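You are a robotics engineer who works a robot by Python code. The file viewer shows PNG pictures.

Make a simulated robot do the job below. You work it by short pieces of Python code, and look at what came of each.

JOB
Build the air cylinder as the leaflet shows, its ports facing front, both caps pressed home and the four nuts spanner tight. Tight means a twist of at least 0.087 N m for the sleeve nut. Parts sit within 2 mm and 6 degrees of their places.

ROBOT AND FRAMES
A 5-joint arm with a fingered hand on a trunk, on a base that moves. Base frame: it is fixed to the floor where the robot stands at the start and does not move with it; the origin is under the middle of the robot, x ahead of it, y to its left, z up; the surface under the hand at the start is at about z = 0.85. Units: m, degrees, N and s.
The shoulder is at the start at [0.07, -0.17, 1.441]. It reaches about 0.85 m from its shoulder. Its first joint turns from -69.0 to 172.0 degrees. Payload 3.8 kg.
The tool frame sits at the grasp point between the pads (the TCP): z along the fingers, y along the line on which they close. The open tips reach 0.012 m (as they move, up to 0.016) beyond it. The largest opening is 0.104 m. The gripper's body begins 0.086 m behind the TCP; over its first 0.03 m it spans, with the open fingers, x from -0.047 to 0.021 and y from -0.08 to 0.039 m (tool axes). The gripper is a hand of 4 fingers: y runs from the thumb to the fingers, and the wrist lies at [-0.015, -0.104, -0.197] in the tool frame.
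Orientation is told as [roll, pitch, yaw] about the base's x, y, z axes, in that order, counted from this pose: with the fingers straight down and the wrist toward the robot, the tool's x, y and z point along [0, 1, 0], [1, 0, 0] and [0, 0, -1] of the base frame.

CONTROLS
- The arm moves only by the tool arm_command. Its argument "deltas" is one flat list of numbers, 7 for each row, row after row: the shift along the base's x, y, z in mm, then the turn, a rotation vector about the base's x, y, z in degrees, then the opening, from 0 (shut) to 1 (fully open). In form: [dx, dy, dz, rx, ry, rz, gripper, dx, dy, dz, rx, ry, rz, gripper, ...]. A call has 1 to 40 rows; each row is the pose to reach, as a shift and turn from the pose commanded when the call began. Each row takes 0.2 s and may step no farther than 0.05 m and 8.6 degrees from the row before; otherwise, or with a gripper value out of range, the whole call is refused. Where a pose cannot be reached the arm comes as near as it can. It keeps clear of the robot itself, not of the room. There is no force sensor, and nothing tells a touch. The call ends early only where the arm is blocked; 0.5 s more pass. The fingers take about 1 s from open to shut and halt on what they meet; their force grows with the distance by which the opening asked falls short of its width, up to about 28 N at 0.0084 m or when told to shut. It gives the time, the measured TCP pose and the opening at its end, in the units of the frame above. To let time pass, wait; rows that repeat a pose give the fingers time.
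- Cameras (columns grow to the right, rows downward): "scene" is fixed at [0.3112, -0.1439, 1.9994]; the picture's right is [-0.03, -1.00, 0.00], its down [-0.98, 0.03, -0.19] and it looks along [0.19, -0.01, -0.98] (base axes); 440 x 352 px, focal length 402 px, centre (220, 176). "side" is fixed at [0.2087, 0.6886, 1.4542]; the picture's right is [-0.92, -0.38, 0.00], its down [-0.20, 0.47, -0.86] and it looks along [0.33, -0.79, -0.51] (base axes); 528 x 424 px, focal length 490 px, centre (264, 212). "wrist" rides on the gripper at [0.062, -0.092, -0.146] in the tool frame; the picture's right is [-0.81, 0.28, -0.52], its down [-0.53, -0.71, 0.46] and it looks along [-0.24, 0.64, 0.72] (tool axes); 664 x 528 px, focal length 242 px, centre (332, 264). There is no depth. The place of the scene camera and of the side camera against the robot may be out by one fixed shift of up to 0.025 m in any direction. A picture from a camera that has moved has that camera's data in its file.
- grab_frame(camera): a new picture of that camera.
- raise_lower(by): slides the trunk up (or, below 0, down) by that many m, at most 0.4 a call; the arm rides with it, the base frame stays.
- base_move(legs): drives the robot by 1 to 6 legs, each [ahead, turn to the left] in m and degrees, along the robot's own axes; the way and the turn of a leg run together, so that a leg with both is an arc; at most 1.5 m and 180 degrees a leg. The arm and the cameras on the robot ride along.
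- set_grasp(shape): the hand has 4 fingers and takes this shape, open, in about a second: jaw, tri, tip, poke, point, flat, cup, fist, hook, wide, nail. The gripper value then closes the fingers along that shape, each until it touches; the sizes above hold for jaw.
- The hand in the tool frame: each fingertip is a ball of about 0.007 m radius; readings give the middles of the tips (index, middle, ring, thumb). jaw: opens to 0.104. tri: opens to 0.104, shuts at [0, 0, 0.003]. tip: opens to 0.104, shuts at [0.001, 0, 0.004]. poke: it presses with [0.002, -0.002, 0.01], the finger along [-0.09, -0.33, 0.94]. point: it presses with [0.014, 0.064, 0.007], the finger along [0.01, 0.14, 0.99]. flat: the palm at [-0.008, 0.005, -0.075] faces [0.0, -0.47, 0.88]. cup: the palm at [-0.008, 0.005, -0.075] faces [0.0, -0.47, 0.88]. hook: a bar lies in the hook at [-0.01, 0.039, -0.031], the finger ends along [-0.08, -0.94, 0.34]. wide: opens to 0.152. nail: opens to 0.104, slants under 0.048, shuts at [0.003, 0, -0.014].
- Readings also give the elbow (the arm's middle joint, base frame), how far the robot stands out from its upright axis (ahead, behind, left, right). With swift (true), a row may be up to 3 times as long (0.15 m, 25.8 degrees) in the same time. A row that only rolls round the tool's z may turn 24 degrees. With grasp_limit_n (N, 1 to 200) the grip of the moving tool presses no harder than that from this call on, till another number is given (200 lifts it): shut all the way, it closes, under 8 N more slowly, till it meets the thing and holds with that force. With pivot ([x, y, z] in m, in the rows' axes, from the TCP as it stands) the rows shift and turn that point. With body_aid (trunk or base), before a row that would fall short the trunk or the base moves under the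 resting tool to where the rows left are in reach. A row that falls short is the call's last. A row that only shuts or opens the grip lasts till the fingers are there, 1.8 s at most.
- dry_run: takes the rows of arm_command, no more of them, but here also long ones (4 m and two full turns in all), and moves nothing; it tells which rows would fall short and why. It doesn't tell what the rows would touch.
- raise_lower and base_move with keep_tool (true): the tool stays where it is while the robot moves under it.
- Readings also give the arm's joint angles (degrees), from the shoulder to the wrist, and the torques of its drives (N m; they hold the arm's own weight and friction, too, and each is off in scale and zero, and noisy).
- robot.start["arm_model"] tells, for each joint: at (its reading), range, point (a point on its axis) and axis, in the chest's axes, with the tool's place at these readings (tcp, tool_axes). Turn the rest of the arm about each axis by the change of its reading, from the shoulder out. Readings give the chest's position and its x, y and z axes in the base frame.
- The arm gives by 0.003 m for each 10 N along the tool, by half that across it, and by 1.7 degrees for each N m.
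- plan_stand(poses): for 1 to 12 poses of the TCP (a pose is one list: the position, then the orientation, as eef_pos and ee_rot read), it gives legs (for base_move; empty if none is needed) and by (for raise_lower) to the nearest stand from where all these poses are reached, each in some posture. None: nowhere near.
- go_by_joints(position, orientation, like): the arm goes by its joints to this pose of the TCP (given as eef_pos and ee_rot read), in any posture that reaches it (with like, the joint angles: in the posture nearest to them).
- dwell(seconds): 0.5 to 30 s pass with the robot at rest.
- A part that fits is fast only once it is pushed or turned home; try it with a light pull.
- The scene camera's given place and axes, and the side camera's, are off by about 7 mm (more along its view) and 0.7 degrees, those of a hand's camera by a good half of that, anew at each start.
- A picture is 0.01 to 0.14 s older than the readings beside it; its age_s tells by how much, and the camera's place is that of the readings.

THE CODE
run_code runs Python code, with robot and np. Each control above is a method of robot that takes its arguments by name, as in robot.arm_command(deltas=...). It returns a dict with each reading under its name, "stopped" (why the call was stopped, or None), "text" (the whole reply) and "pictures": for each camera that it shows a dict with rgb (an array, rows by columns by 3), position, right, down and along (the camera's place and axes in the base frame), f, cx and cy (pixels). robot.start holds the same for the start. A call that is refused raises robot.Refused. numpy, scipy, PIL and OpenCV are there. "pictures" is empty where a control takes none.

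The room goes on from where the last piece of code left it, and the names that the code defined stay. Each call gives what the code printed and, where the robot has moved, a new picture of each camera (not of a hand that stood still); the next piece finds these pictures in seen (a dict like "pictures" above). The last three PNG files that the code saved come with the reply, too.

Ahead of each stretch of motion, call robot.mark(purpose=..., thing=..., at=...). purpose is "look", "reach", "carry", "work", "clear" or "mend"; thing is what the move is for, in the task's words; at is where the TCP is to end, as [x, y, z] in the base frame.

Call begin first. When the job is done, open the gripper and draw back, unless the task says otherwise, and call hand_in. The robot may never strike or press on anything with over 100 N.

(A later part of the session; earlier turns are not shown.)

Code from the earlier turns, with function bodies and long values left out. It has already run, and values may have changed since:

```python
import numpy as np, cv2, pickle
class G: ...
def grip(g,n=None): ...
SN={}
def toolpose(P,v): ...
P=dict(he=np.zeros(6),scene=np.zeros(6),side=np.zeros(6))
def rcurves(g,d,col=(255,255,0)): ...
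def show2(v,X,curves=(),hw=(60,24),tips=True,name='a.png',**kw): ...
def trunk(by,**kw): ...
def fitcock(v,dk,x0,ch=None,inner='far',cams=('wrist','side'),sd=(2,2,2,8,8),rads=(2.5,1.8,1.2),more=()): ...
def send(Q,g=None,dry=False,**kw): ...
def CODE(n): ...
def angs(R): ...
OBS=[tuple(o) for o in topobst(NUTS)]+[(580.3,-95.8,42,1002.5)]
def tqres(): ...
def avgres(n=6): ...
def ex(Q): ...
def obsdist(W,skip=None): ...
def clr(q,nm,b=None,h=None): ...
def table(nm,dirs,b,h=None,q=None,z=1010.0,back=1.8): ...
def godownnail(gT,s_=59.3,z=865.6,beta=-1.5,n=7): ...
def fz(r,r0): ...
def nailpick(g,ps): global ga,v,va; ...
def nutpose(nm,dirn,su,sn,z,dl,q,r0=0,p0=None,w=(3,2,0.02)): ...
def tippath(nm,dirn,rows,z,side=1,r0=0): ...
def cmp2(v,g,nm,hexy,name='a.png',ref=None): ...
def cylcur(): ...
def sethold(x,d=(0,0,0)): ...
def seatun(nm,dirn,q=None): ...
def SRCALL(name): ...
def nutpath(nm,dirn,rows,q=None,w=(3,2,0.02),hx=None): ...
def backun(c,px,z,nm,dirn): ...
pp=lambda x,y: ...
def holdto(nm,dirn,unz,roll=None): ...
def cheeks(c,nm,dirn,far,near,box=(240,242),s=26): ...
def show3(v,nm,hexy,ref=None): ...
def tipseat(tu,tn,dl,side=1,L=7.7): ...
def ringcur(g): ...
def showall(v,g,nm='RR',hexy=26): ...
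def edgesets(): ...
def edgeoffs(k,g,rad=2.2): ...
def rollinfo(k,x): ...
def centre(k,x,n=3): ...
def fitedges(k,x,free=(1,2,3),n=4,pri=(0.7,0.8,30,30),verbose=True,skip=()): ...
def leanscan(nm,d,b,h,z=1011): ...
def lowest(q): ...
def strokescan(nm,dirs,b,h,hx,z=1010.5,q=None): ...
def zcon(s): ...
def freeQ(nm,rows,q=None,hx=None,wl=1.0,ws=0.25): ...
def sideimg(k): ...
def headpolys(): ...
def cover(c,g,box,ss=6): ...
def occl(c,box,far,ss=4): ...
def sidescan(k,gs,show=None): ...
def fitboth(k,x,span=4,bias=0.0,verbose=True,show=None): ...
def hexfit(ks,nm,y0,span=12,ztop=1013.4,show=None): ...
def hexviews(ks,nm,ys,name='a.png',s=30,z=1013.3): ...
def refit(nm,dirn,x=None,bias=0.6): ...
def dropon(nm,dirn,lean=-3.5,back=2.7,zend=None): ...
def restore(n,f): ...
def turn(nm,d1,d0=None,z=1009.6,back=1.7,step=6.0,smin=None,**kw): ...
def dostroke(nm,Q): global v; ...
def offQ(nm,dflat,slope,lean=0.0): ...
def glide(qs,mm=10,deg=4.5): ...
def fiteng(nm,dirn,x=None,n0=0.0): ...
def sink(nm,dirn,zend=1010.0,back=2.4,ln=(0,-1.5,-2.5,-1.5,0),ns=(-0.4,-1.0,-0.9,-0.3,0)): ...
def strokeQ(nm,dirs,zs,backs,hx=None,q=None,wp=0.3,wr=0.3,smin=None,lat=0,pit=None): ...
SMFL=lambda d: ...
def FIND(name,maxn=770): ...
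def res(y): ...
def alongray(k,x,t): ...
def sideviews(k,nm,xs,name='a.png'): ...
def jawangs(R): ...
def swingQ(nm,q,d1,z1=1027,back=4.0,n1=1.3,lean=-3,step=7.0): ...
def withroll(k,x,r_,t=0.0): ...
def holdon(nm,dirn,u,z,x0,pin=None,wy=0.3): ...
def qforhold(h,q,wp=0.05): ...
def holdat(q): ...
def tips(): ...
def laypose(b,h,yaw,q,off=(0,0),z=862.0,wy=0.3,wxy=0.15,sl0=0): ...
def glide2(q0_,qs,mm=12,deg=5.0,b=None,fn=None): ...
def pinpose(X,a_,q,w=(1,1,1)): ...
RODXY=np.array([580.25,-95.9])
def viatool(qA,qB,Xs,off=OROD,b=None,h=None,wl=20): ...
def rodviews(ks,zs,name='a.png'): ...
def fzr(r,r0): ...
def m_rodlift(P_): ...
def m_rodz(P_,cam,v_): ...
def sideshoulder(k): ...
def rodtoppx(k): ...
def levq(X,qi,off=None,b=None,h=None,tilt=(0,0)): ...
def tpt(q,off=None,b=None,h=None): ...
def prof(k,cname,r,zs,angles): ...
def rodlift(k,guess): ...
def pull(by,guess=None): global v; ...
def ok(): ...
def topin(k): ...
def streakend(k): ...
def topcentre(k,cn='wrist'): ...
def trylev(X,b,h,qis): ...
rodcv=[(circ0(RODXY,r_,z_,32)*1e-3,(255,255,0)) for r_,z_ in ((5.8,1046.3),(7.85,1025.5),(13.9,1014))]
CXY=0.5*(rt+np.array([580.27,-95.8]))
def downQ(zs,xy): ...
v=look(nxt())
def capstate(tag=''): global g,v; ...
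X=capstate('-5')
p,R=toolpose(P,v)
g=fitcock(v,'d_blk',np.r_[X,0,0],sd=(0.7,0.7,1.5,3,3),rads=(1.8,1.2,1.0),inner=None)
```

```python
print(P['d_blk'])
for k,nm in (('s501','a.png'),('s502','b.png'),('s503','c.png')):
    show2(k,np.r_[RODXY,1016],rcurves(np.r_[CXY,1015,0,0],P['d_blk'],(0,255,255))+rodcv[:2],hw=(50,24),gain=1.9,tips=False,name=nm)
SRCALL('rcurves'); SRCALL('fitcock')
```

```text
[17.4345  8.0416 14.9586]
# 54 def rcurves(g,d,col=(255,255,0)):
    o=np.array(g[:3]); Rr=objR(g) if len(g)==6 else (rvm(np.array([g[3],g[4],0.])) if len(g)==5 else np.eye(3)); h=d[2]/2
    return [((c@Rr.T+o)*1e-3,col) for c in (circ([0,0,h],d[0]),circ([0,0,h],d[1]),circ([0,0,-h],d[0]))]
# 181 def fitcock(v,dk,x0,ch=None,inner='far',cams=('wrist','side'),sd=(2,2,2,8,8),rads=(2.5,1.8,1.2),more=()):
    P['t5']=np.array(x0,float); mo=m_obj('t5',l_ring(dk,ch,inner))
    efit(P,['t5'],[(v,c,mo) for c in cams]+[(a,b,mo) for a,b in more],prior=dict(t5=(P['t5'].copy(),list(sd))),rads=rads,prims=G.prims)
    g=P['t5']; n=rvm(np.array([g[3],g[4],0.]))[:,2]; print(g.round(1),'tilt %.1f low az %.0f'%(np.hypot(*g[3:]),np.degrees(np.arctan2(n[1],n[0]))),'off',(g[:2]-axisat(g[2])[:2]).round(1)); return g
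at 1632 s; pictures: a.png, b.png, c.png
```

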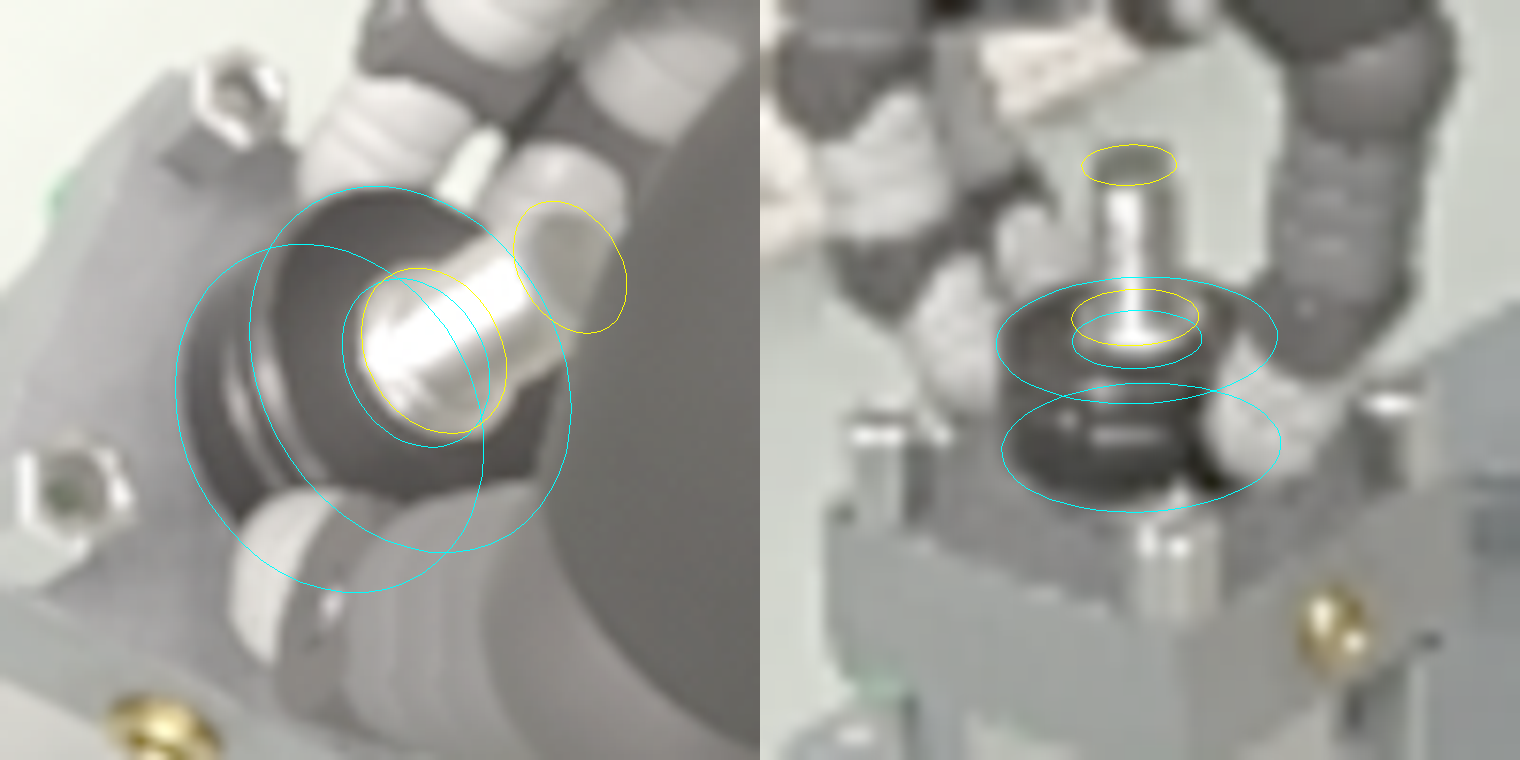

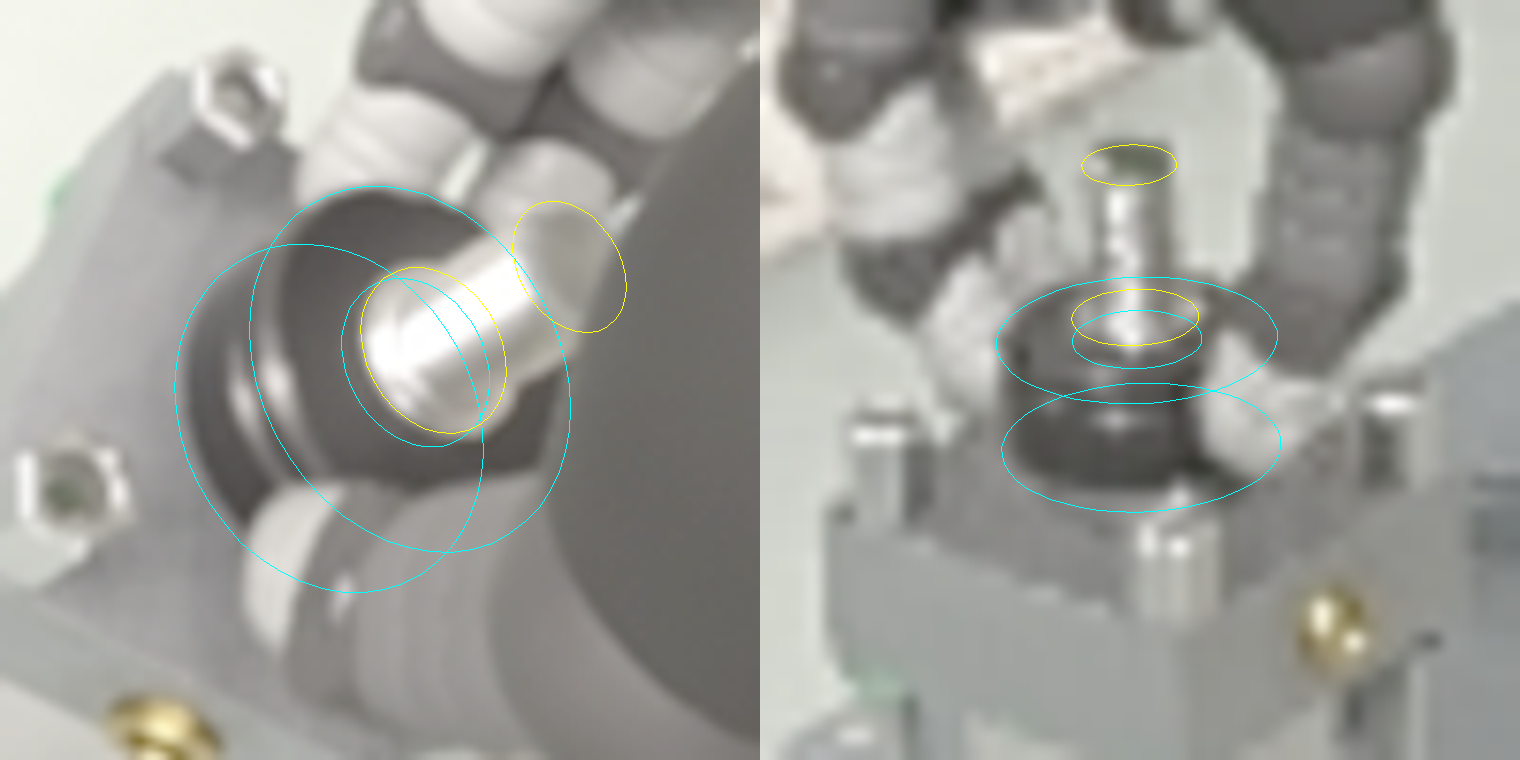

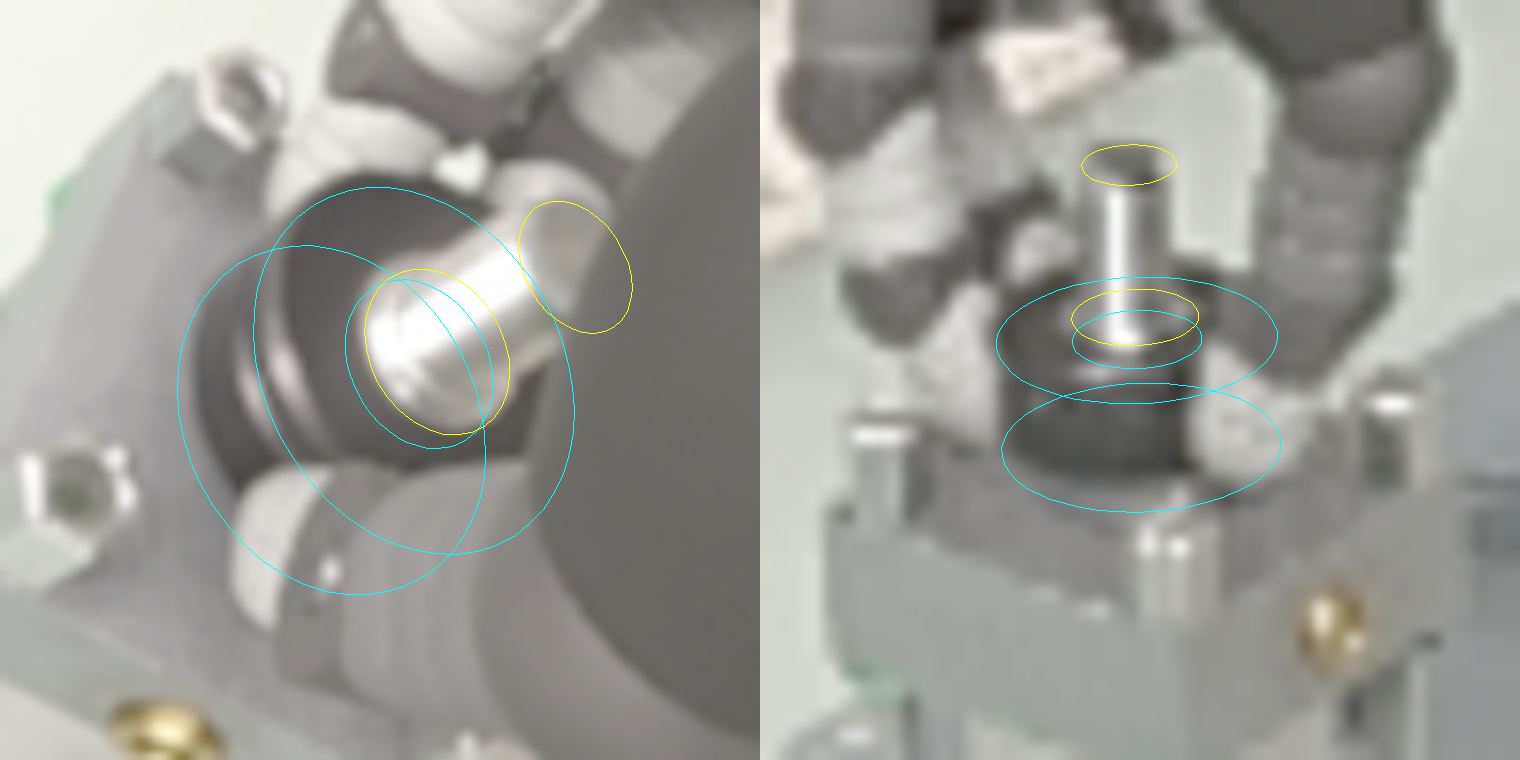

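```python
for k,nm in (('s501','a.png'),('s502','b.png'),('s503','c.png')):
    show2(k,np.r_[RODXY,1016],[(circ0(RODXY,13.9,1014,32)*1e-3,(255,0,255))],hw=(50,24),gain=2.3,tips=True,name=nm)
    p,R=toolpose(P,k); print(k,(p*1e3).round(1),angs(R).round(1))
print(G.r['text'])
SRCALL('show2')
```

```text
s501 [ 580.3  -96.6 1019.2] [-14.4   0.   -0.1]
s502 [ 580.2  -96.7 1019.3] [-14.4   0.   -0.1]
s503 [ 580.5  -95.4 1018. ] [-14.3   0.2   0. ]
time: 1632.0
eef_pos: [0.5804, -0.0948, 1.0177]
ee_rot: [-0.1, -0.1, -14.2]
width: 0.023
shape: tri
fingertips: [[0.0105, 0.0171, 0.0041], [-0.0102, 0.0172, 0.0034], [-0.0247, -0.0051, -0.0648], [-0.0001, -0.018, 0.0016]]
joint angles: [-10.6, 33.0, 0.0, 114.1, 0.0, -82.3, 62.6]
joint torques: [1.72, 5.28, 1.04, 3.5, 0.06, -0.15, -0.02]
elbow: [0.2754, -0.2889, 1.1915]
trunk travel left (down, up): [-0.929, 0.011]
robot x, y, heading: [0.0356, -0.0285, 35.8]
stands out: [0.449, 0.272, 0.309, 0.432]
chest position: [0.0303, -0.0282, 1.4761]
chest axes: [[0.81, 0.5864, 0.0007], [-0.5864, 0.81, -0.0003], [-0.0008, -0.0001, 1.0]]
# 122 def show2(v,X,curves=(),hw=(60,24),tips=True,name='a.png',**kw):
    ims=[]
    for cn,h in zip(('wrist','side'),hw):
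        c=getcam(P,v,cn); ims.append(view(c,around(c,np.array(X[:3])*1e-3,h),380/h,curves=list(curves)+(tipcurves(v,cn) if tips else []),**kw))
    tile(ims,name)
at 1632 s; pictures: a.png, b.png, c.png
```

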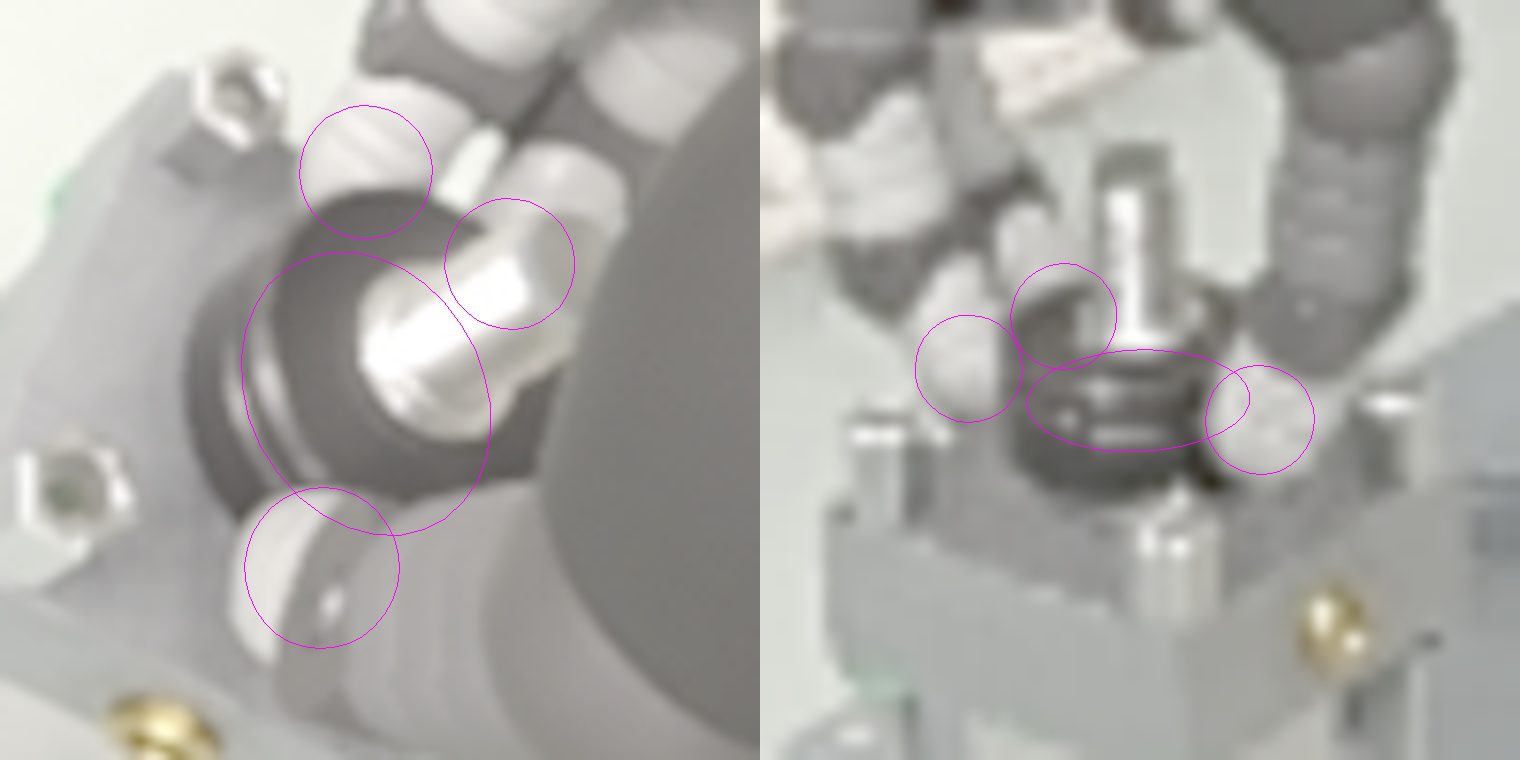

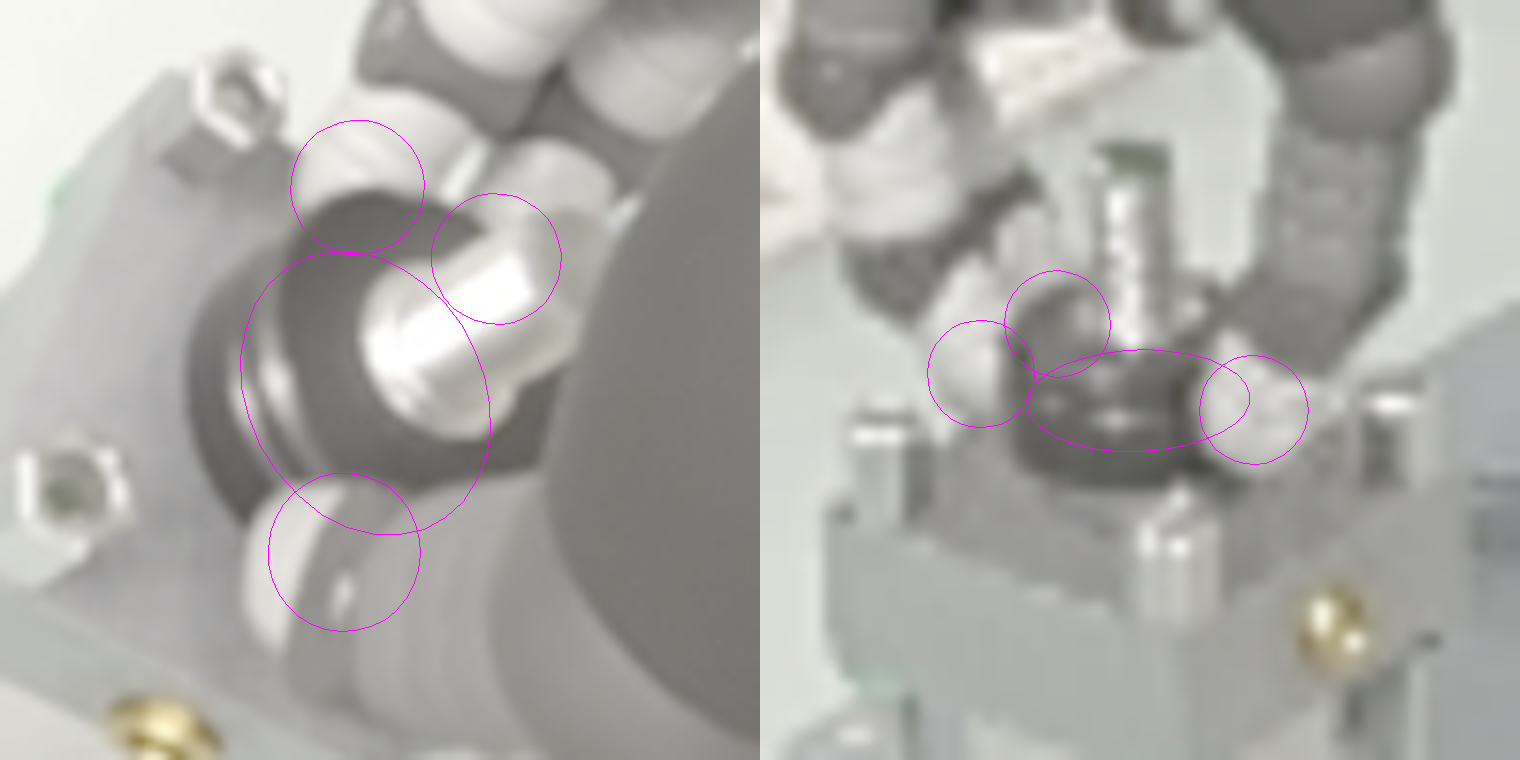

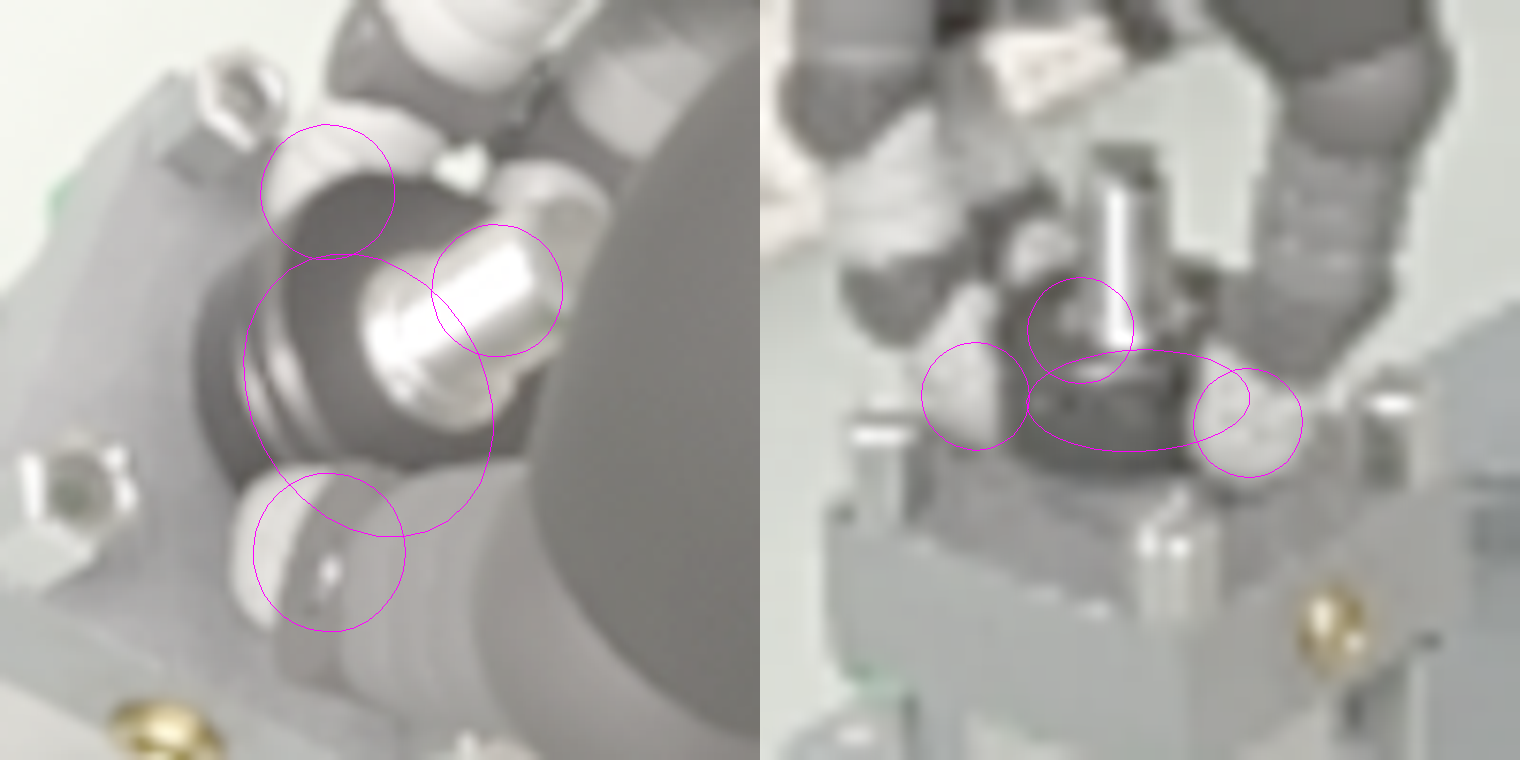

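```python
robot.mark(purpose='mend',thing='black cap',at=[0.580,-0.096,1.018])
trunk(0.0035); grip(0.40,12); X=capstate('open'); p,R=toolpose(P,v)
g=fitcock(v,'d_blk',np.r_[CXY,1011,0,0],sd=(0.7,0.7,2.5,4,4),rads=(2.5,1.8,1.2,1.0),inner=None)
show2(v,np.r_[RODXY,1016],rcurves(g,P['d_blk'],(0,255,255))+rodcv[:2],hw=(50,24),gain=1.9,tips=False); show2(v,np.r_[RODXY,1016],[],hw=(50,24),gain=1.9,tips=False,name='b.png')
```

```text
n 199 med|r| 0.10
s504 [-0.02 -0.58  0.18  0.05 -0.06 -0.08] +- [0.16 0.11 0.15 0.03 0.05 0.03]
open s504 trunk 1476.5 cmd 1013.0 hand 1013.2 F [-0.3  0.4 -0.7] xy [-0.2 -0.1] [-14.4  -0.1  -0.1] 0.0417 [[9.0, 27.9, 4.5], [-8.6, 27.9, 3.6], [-0.2, -28.2, 3.8]]
n 41 med|r| 0.17
[ 580.2  -96.  1013.2    0.6   -0.6] tilt 0.8 low az -133 off [ 0.1 -0.2]
at 1634 s; pictures: scene, wrist, side, a.png, b.png
```

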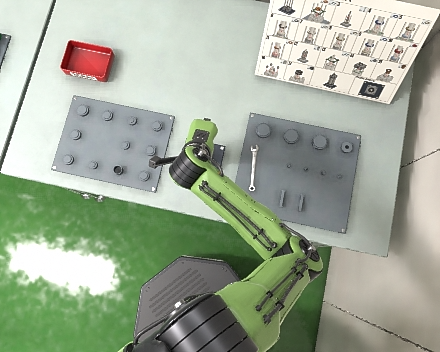

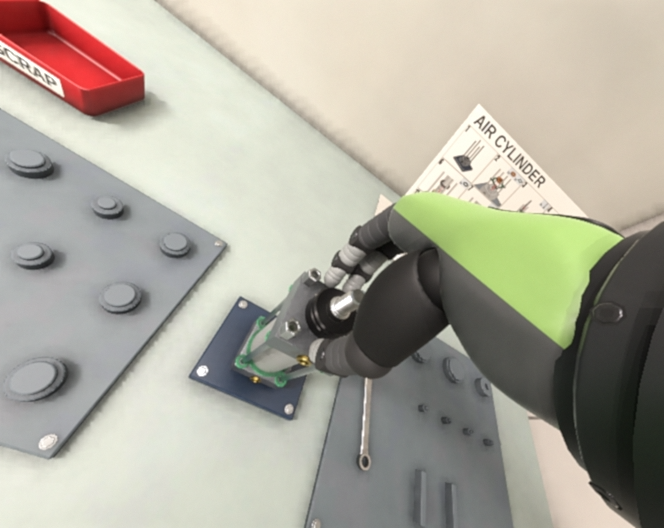

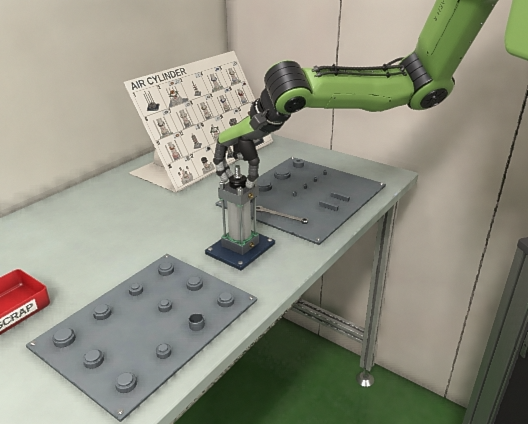

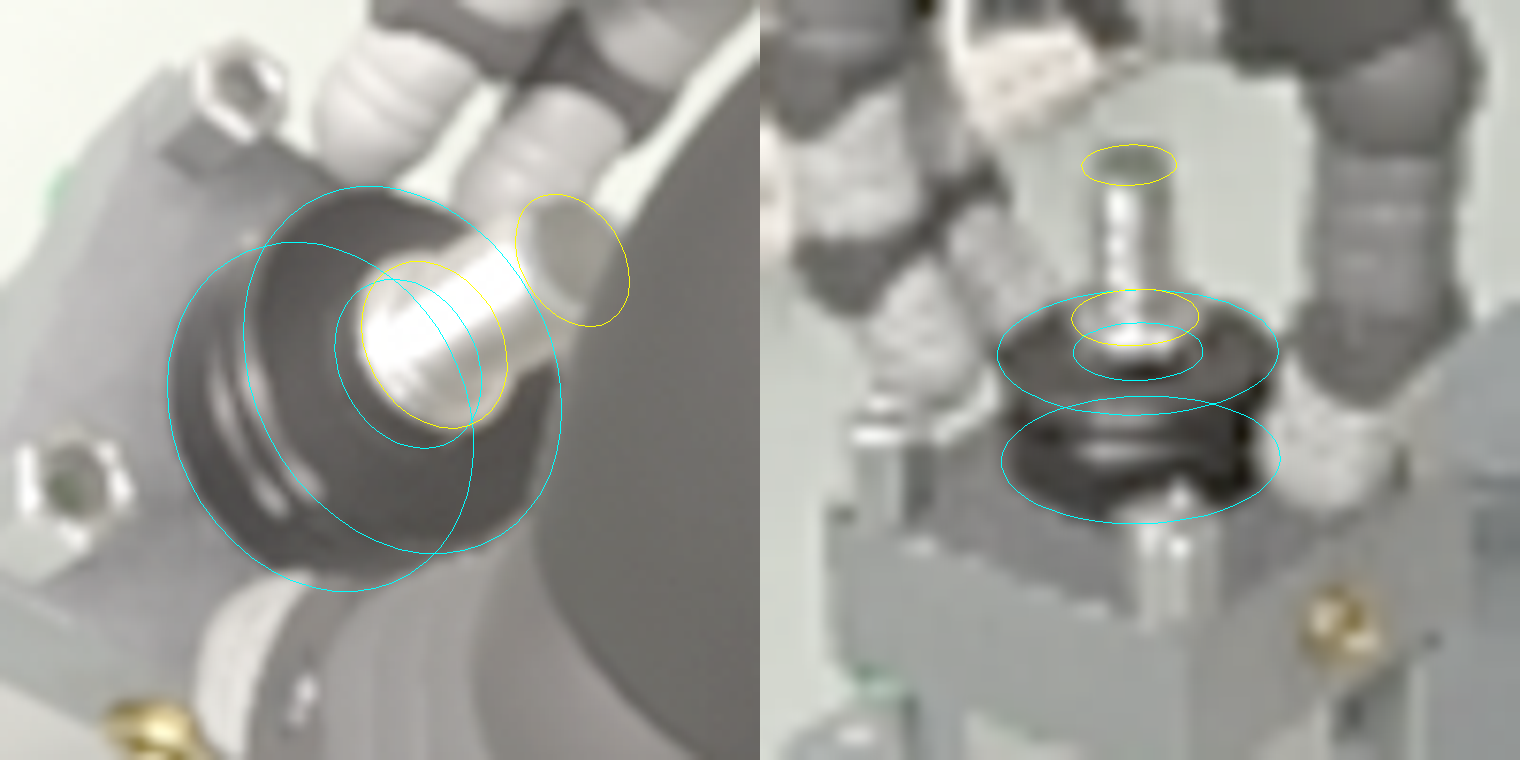

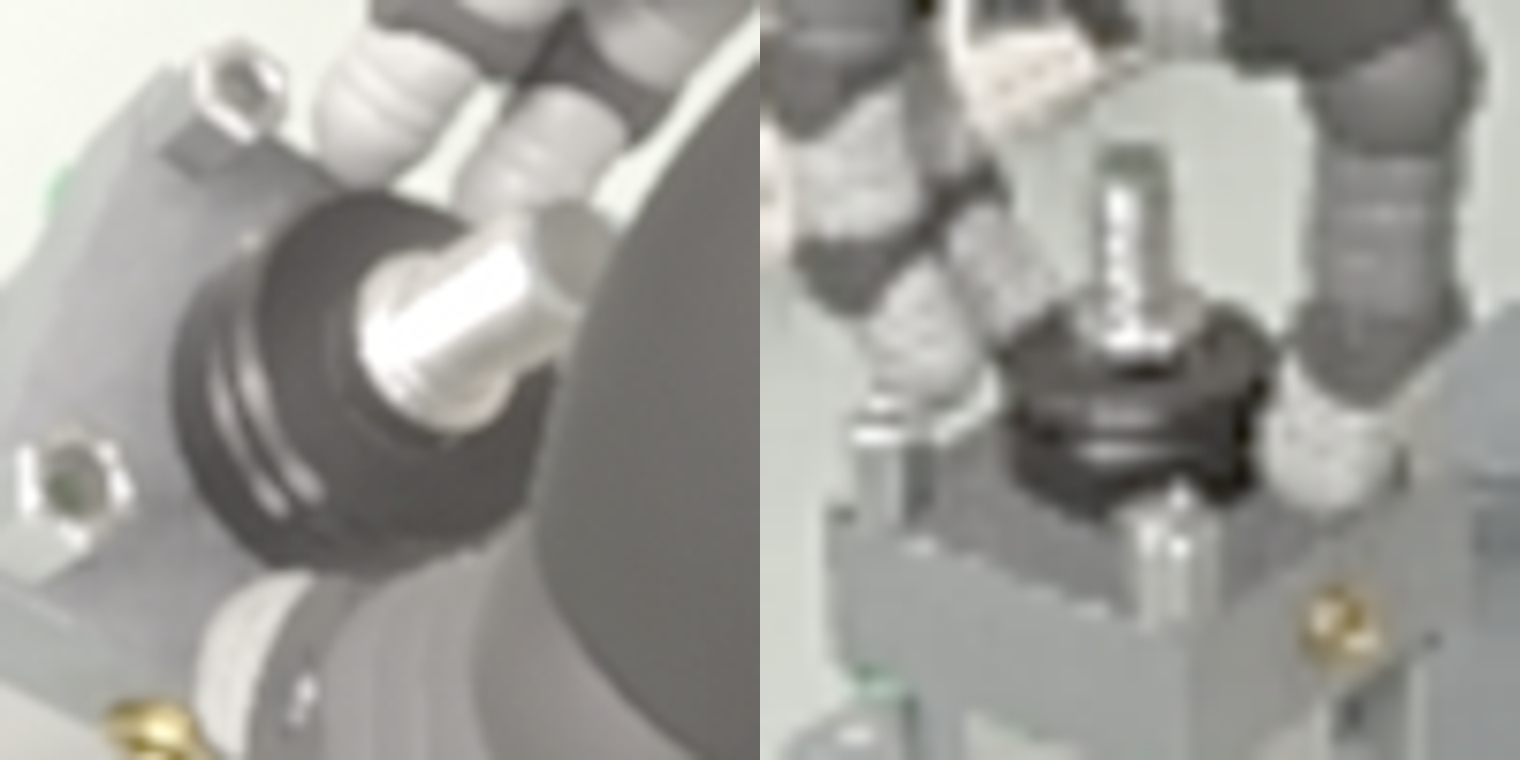

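```python
gA=g.copy(); vA=v
HB=np.array([0.2,0.1,4.6]); xy=CXY.copy()
robot.mark(purpose='reach',thing='black cap',at=[0.580,-0.096,1.034])
send(downQ((1019,1026,1030,1030.3,1030.3,1030),xy),[0.40,0.40,0.36,0.25,0.135,0.135],grasp_limit_n=25)
X=capstate('over'); rA=0.5*(avgres(1).mean(0)+tqres())
def capfit(z0,sd=(0.5,0.5,2.0,3,3),rads=(2.5,1.8,1.2,1.0)):
    global g
    g=fitcock(v,'d_blk',np.r_[CXY,z0,0,0],sd=sd,rads=rads,inner=None); return g
capfit(1013.2)
show2(v,np.r_[RODXY,1018],rcurves(g,P['d_blk'],(0,255,255))+rodcv[:2],hw=(50,24),gain=1.9,tips=True); show2(v,np.r_[RODXY,1018],[],hw=(50,24),gain=1.9,tips=False,name='b.png')
```

```text
n 201 med|r| 0.10
s505 [-0.15 -0.49 -0.09 -0.06 -0.    0.02] +- [0.17 0.12 0.16 0.03 0.06 0.03]
over s505 trunk 1476.5 cmd 1030.0 hand 1030.1 F [-0.2  0.6 -1.7] xy [ 0.6 -0. ] [-17.1   0.   -0. ] 0.0124 [[9.2, 14.2, 3.3], [-9.4, 14.1, 3.7], [-0.3, -16.5, 4.2]]
n 40 med|r| 0.12
[ 580.4  -96.1 1013.1    1.2    0.1] tilt 1.2 low az -88 off [ 0.3 -0.2]
at 1637 s; pictures: scene, wrist, side, a.png, b.png
```

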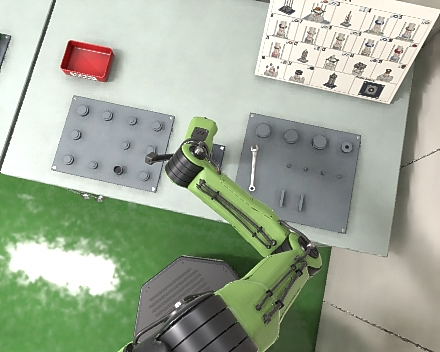

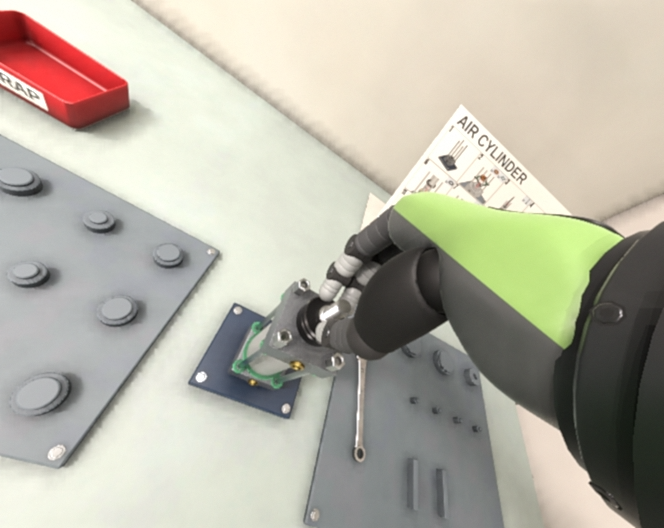

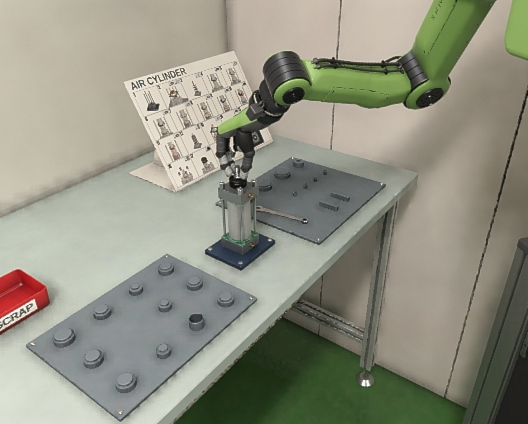

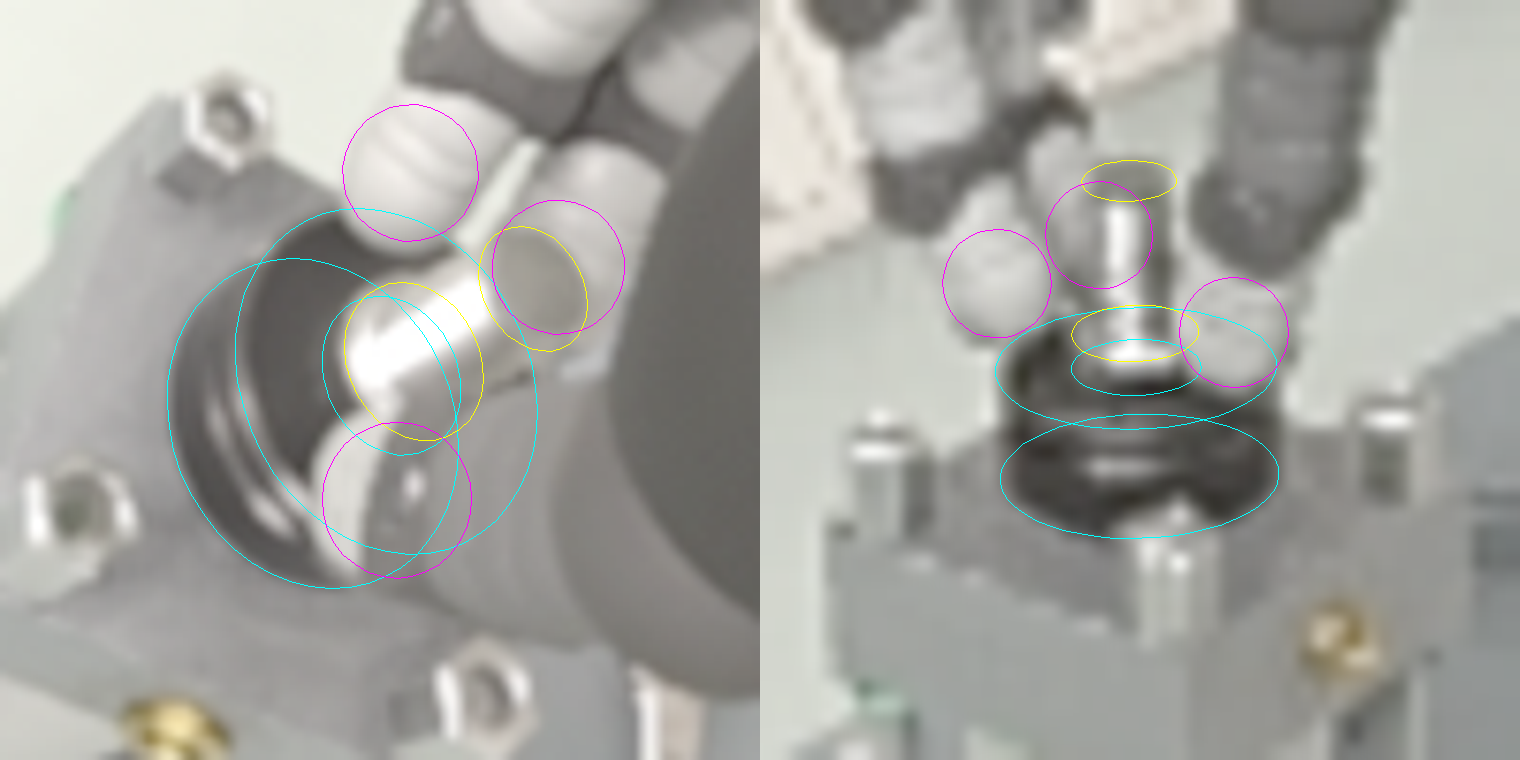

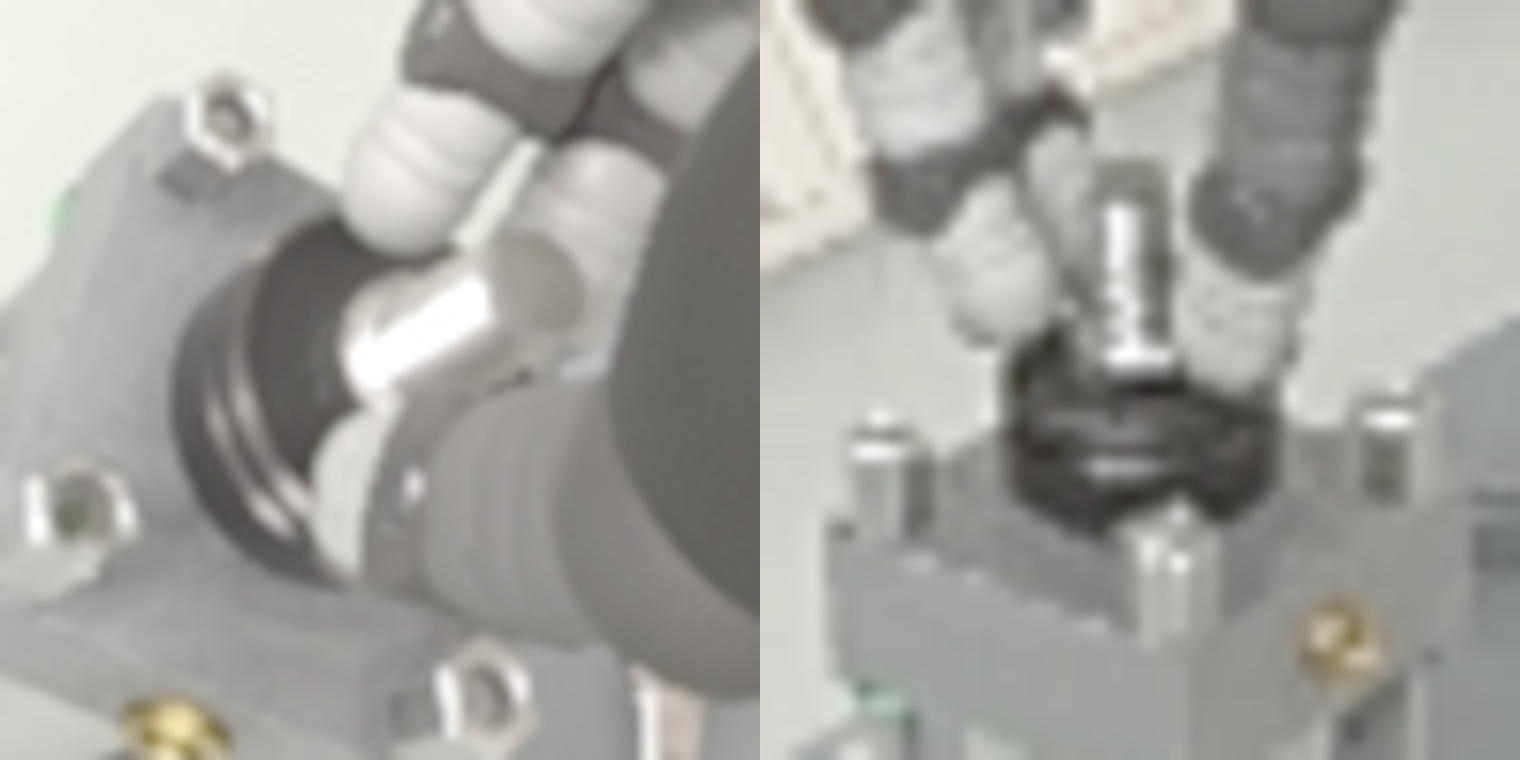

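```python
SRCALL('tipcurves'); SRCALL('snap'); print(G.r['text'])
```

```text
# 122 def tipcurves(v,cn): 
    c=getcam(P,v,cn); return [ball(c,t,0.0067) for t in tipsw(v)[[0,1,3]]]
# 30 def snap(name,**kw):
    o=_snap0(name,**kw); o['ib']=G.ib; save(); return o
time: 1637.4
eef_pos: [0.581, -0.0955, 1.0341]
ee_rot: [0.0, 0.0, -17.1]
width: 0.0126
shape: tri
fingertips: [[0.0092, 0.0142, 0.0033], [-0.0094, 0.0141, 0.0037], [-0.0247, -0.007, -0.0542], [-0.0007, -0.0152, 0.0033]]
joint angles: [-9.6, 33.5, 0.0, 116.2, 0.0, -86.8, 64.6]
joint torques: [6.7, 7.08, 1.24, 6.74, 0.0, 0.27, 0.03]
elbow: [0.2821, -0.2878, 1.1949]
trunk travel left (down, up): [-0.932, 0.008]
robot x, y, heading: [0.0357, -0.0285, 35.8]
stands out: [0.446, 0.272, 0.309, 0.432]
chest position: [0.0321, -0.0273, 1.4799]
chest axes: [[0.8099, 0.5865, 0.0], [-0.5865, 0.8099, 0.0003], [0.0002, -0.0002, 1.0]]
at 1637 s; pictures: none, as the robot has not moved
```

```python
SRCALL('tipsw'); SRCALL('_snap0')
try:
    o=OBS['s505']
except Exception as e:
    print('ERR',e)
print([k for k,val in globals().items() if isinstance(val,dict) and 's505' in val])
```

```text
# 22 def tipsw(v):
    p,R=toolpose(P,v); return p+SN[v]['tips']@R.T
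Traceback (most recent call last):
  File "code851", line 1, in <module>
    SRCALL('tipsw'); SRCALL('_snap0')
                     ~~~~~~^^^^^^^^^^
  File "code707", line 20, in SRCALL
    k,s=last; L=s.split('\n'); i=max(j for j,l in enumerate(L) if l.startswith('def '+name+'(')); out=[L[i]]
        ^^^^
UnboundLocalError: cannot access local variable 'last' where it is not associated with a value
at 1637 s; pictures: none, as the robot has not moved
```

```python
print([k for k in SN['s505'].keys()])
for k,o in SN.items():
    T=np.array(o.get('tips',np.zeros((4,3))))*1e3
    if T.shape==(4,3) and T[2,2]<-40 and T[1,2]>-5 and T[0,1]<19:
        A=T[[0,1,3],:2]; M_=np.c_[2*A,np.ones(3)]; s_=np.linalg.solve(M_,(A**2).sum(1)); rr=np.sqrt(s_[2]+s_[0]**2+s_[1]**2)
        print(k,o.get('w'),o.get('g'),T[[0,1,3]].round(1).tolist(),'c',s_[:2].round(1),'r %.1f'%rr,'z %.0f'%(toolpose(P,k)[0][2]*1e3))
```

```text
['wrist', 'side', 'scene', 'p', 'R', 'tips', 'q', 'cp', 'cR', 'w', 'ib', 'built', 'tr', 'mask']
s47 0.0257 None [[8.5, 15.9, 3.5], [-9.6, 21.0, 4.5], [0.4, -21.2, 3.3]] c [-5.9 -0.4] r 21.7 z 881
s48 0.0233 None [[8.5, 15.9, 3.5], [-8.7, 18.3, 4.1], [-0.1, -22.6, 2.8]] c [-2.7 -1.8] r 21.0 z 970
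s49 0.023 None [[8.5, 15.9, 3.5], [-8.7, 18.3, 4.1], [-0.1, -22.6, 2.8]] c [-2.7 -1.8] r 21.0 z 970
s50 0.0227 None [[8.5, 15.9, 3.5], [-8.7, 18.3, 4.1], [-0.1, -22.6, 2.8]] c [-2.7 -1.8] r 21.0 z 1035
s51 0.0227 None [[8.5, 15.9, 3.5], [-8.7, 18.3, 4.1], [-0.1, -22.6, 2.8]] c [-2.7 -1.8] r 21.0 z 915
s52 0.023 None [[8.5, 15.9, 3.5], [-9.0, 19.6, 4.1], [-0.8, -21.2, 3.0]] c [-4.1 -0.6] r 20.8 z 910
s53 0.023 None [[8.5, 15.9, 3.5], [-9.0, 19.6, 4.1], [-0.8, -21.2, 3.0]] c [-4.1 -0.6] r 20.8 z 909
s58 0.0094 None [[8.5, 10.8, 4.0], [-9.3, 9.6, 3.6], [0.4, -13.6, 3.2]] c [ 0.3 -0. ] r 13.6 z 995
s59 0.0082 None [[8.5, 10.8, 4.0], [-9.3, 9.6, 3.6], [-0.4, -12.1, 2.8]] c [0.2 0.8] r 12.9 z 1054
s60 0.0081 None [[8.5, 10.8, 4.0], [-7.5, 8.7, 3.7], [-0.4, -12.1, 2.8]] c [1.7 0.2] r 12.5 z 1151
s61 0.0078 None [[8.2, 11.1, 3.0], [-7.5, 8.7, 3.7], [-0.4, -12.1, 2.8]] c [1.8 0.3] r 12.6 z 1151
s62 0.0068 None [[9.2, 10.7, 4.6], [-7.5, 8.7, 3.7], [0.6, -11.6, 2.9]] c [1.9 0.7] r 12.4 z 1040
s63 0.0075 None [[9.3, 11.4, 2.5], [-7.5, 8.7, 3.7], [0.6, -11.6, 2.9]] c [2.4 0.9] r 12.6 z 1023
s212 0.0206 None [[8.9, 14.3, 4.5], [-8.1, 15.1, 3.5], [0.2, -18.1, 2.9]] c [-0.3 -0.6] r 17.5 z 873
s213 0.0177 None [[8.5, 14.0, 4.2], [-7.7, 13.9, 4.5], [0.2, -18.1, 2.9]] c [ 0.5 -1.1] r 17.0 z 1072
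s214 0.0174 None [[8.5, 14.0, 4.2], [-7.7, 13.9, 4.5], [0.2, -18.1, 2.9]] c [ 0.5 -1.1] r 17.0 z 1042
s215 0.017 None [[8.5, 14.0, 4.2], [-9.4, 13.1, 2.3], [-0.3, -15.4, 2.4]] c [0.2 0.5] r 15.9 z 1021
s217 0.0152 None [[8.2, 12.3, 2.7], [-8.6, 10.8, 3.4], [0.0, -11.9, 2.1]] c [0.7 1.3] r 13.3 z 1028
s218 0.0152 None [[8.7, 12.7, 3.0], [-8.9, 11.0, 2.5], [-0.4, -15.7, 2.8]] c [ 1.1 -0.5] r 15.3 z 1023
s329 0.024 None [[9.2, 18.0, 4.3], [-8.0, 19.1, 4.3], [0.0, -20.6, 3.2]] c [-0.6 -0.1] r 20.5 z 897
s330 0.0191 None [[8.3, 17.7, 3.6], [-8.8, 16.4, 2.9], [-0.2, -18.3, 3.3]] c [1.  0.4] r 18.8 z 875
s331 0.006 None [[9.6, 9.4, 3.9], [-9.1, 11.9, 4.2], [-0.2, -12.1, 3.1]] c [-1.   1.3] r 13.4 z 875
s332 0.0029 None [[7.9, 7.0, 2.6], [-8.4, 4.3, 2.4], [-0.2, -1.6, 0.7]] c [-0.4  6.7] r 8.3 z 910
s333 0.0029 None [[7.9, 7.0, 2.6], [-8.4, 4.3, 2.4], [-0.2, -1.6, 0.7]] c [-0.4  6.7] r 8.3 z 885
s334 0.0198 None [[8.7, 17.1, 4.4], [-8.0, 16.1, 2.9], [-0.6, -16.9, 2.9]] c [1.3 0.9] r 17.9 z 871
s335 0.0255 None [[8.7, 18.6, 3.8], [-9.5, 18.2, 2.9], [-0.7, -20.4, 3.9]] c [0.  0.1] r 20.5 z 872
s336 0.0266 None [[8.7, 18.6, 3.8], [-8.3, 21.2, 4.5], [-0.7, -20.4, 3.9]] c [-2.7  0.7] r 21.2 z 875
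s337 0.0063 None [[9.2, 8.5, 4.3], [-8.8, 10.0, 3.4], [-0.2, -12.0, 3.4]] c [-0.5  0.6] r 12.6 z 874
s338 0.003 None [[8.2, 5.1, 3.7], [-7.8, 7.4, 2.8], [0.6, -7.6, 2.3]] c [-0.5  1.7] r 9.3 z 886
s339 0.0 None [[8.8, 3.5, 3.8], [-9.0, 6.1, 4.3], [-0.1, -7.2, 1.9]] c [-0.5  2.2] r 9.4 z 886
s340 0.0 None [[7.6, 2.9, 3.7], [-8.3, 5.0, 3.8], [1.3, -7.3, 2.8]] c [-0.7  1. ] r 8.6 z 886
s341 0.007 None [[8.7, 11.8, 4.4], [-8.6, 10.7, 3.3], [0.0, -12.0, 2.7]] c [0.7 1.2] r 13.3 z 874
s342 0.0194 None [[8.8, 18.2, 4.4], [-9.7, 17.1, 2.8], [0.6, -17.8, 2.8]] c [0.5 1.1] r 18.9 z 876
s396 0.0199 None [[8.2, 16.8, 3.9], [-9.3, 17.4, 3.8], [-0.1, -17.9, 2.7]] c [-1.1  0.7] r 18.6 z 890
s397 0.0222 None [[8.2, 16.8, 3.9], [-8.9, 16.3, 3.7], [-0.1, -17.9, 2.7]] c [0.1 0.4] r 18.3 z 871
s398 0.0093 None [[9.3, 10.8, 3.2], [-8.8, 10.1, 4.6], [0.0, -15.1, 3.2]] c [ 0.7 -0.7] r 14.4 z 871
s399 0.0002 None [[8.1, 4.1, 4.7], [-9.7, 3.4, 4.4], [-0.1, -8.5, 2.8]] c [-0.7  0.8] r 9.4 z 887
s400 0.0044 None [[8.4, 13.4, 4.8], [-9.1, 5.4, 3.4], [-0.1, -11.8, 2.7]] c [3.5 1. ] r 13.3 z 871
s401 0.0203 None [[8.2, 15.6, 4.0], [-9.1, 16.3, 4.1], [-0.3, -19.2, 3.4]] c [-1.1 -0.6] r 18.7 z 870
s402 0.0056 None [[10.2, 8.4, 3.4], [-8.1, 9.8, 3.3], [-0.1, -11.4, 2.4]] c [0.4 0.9] r 12.3 z 871
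s403 0.0056 None [[8.7, 9.8, 5.8], [-9.1, 10.3, 4.1], [-0.2, -13.9, 2.9]] c [-0.5 -0.3] r 13.6 z 871
s467 0.0034 None [[9.3, 6.3, 2.8], [-9.2, 4.2, 2.0], [1.4, -5.4, 2.1]] c [0.2 3.9] r 9.4 z 1037
s470 0.0078 None [[9.4, 11.8, 3.4], [-7.4, 11.5, 3.7], [-0.1, -11.0, 2.9]] c [1.2 1.8] r 12.9 z 1027
s471 0.0069 None [[8.6, 10.8, 4.4], [-8.9, 11.9, 3.9], [1.3, -9.5, 3.2]] c [-0.7  2.7] r 12.3 z 1028
s472 0.0069 None [[8.6, 10.8, 4.4], [-8.9, 11.9, 3.9], [1.3, -9.5, 3.2]] c [-0.7  2.7] r 12.3 z 1034
s473 0.007 None [[7.6, 9.8, 3.3], [-8.9, 11.9, 3.9], [1.7, -8.7, 2.3]] c [-1.7  2.6] r 11.8 z 1041
s474 0.0055 None [[7.9, 9.7, 2.9], [-9.6, 12.0, 5.6], [-0.4, -8.8, 2.4]] c [-1.9  3. ] r 11.9 z 1047
s475 0.0067 None [[7.9, 9.7, 2.9], [-9.1, 11.3, 4.0], [-0.4, -8.8, 2.4]] c [-1.3  2.7] r 11.6 z 1051
s476 0.0052 None [[8.1, 8.2, 2.7], [-9.1, 3.5, 1.0], [1.5, -3.8, 1.0]] c [-0.3  5. ] r 9.0 z 1054
s477 0.0027 None [[7.9, 8.9, 3.3], [-8.3, 4.2, 1.2], [0.4, -3.9, 1.1]] c [0.3 4.7] r 8.6 z 1057
s478 0.0042 None [[7.9, 8.9, 3.3], [-9.2, 8.1, 3.7], [-0.1, -7.6, 1.3]] c [-0.4  2.7] r 10.3 z 1054
s479 0.0019 None [[8.0, 8.5, 3.0], [-9.3, 9.1, 4.2], [0.2, -6.4, 3.0]] c [-0.8  3.6] r 10.1 z 1053
s502 0.0262 None [[9.5, 18.0, 3.4], [-7.8, 20.1, 4.1], [-0.1, -18.0, 1.6]] c [-1.3  1.6] r 19.6 z 1019
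s503 0.023 None [[10.5, 17.1, 4.1], [-10.2, 17.2, 3.4], [-0.1, -18.0, 1.6]] c [0.1 1.1] r 19.1 z 1018
s505 0.0124 None [[9.2, 14.2, 3.3], [-9.4, 14.1, 3.7], [-0.3, -16.5, 4.2]] c [-0.   0.2] r 16.7 z 1035
at 1637 s; pictures: none, as the robot has not moved
```

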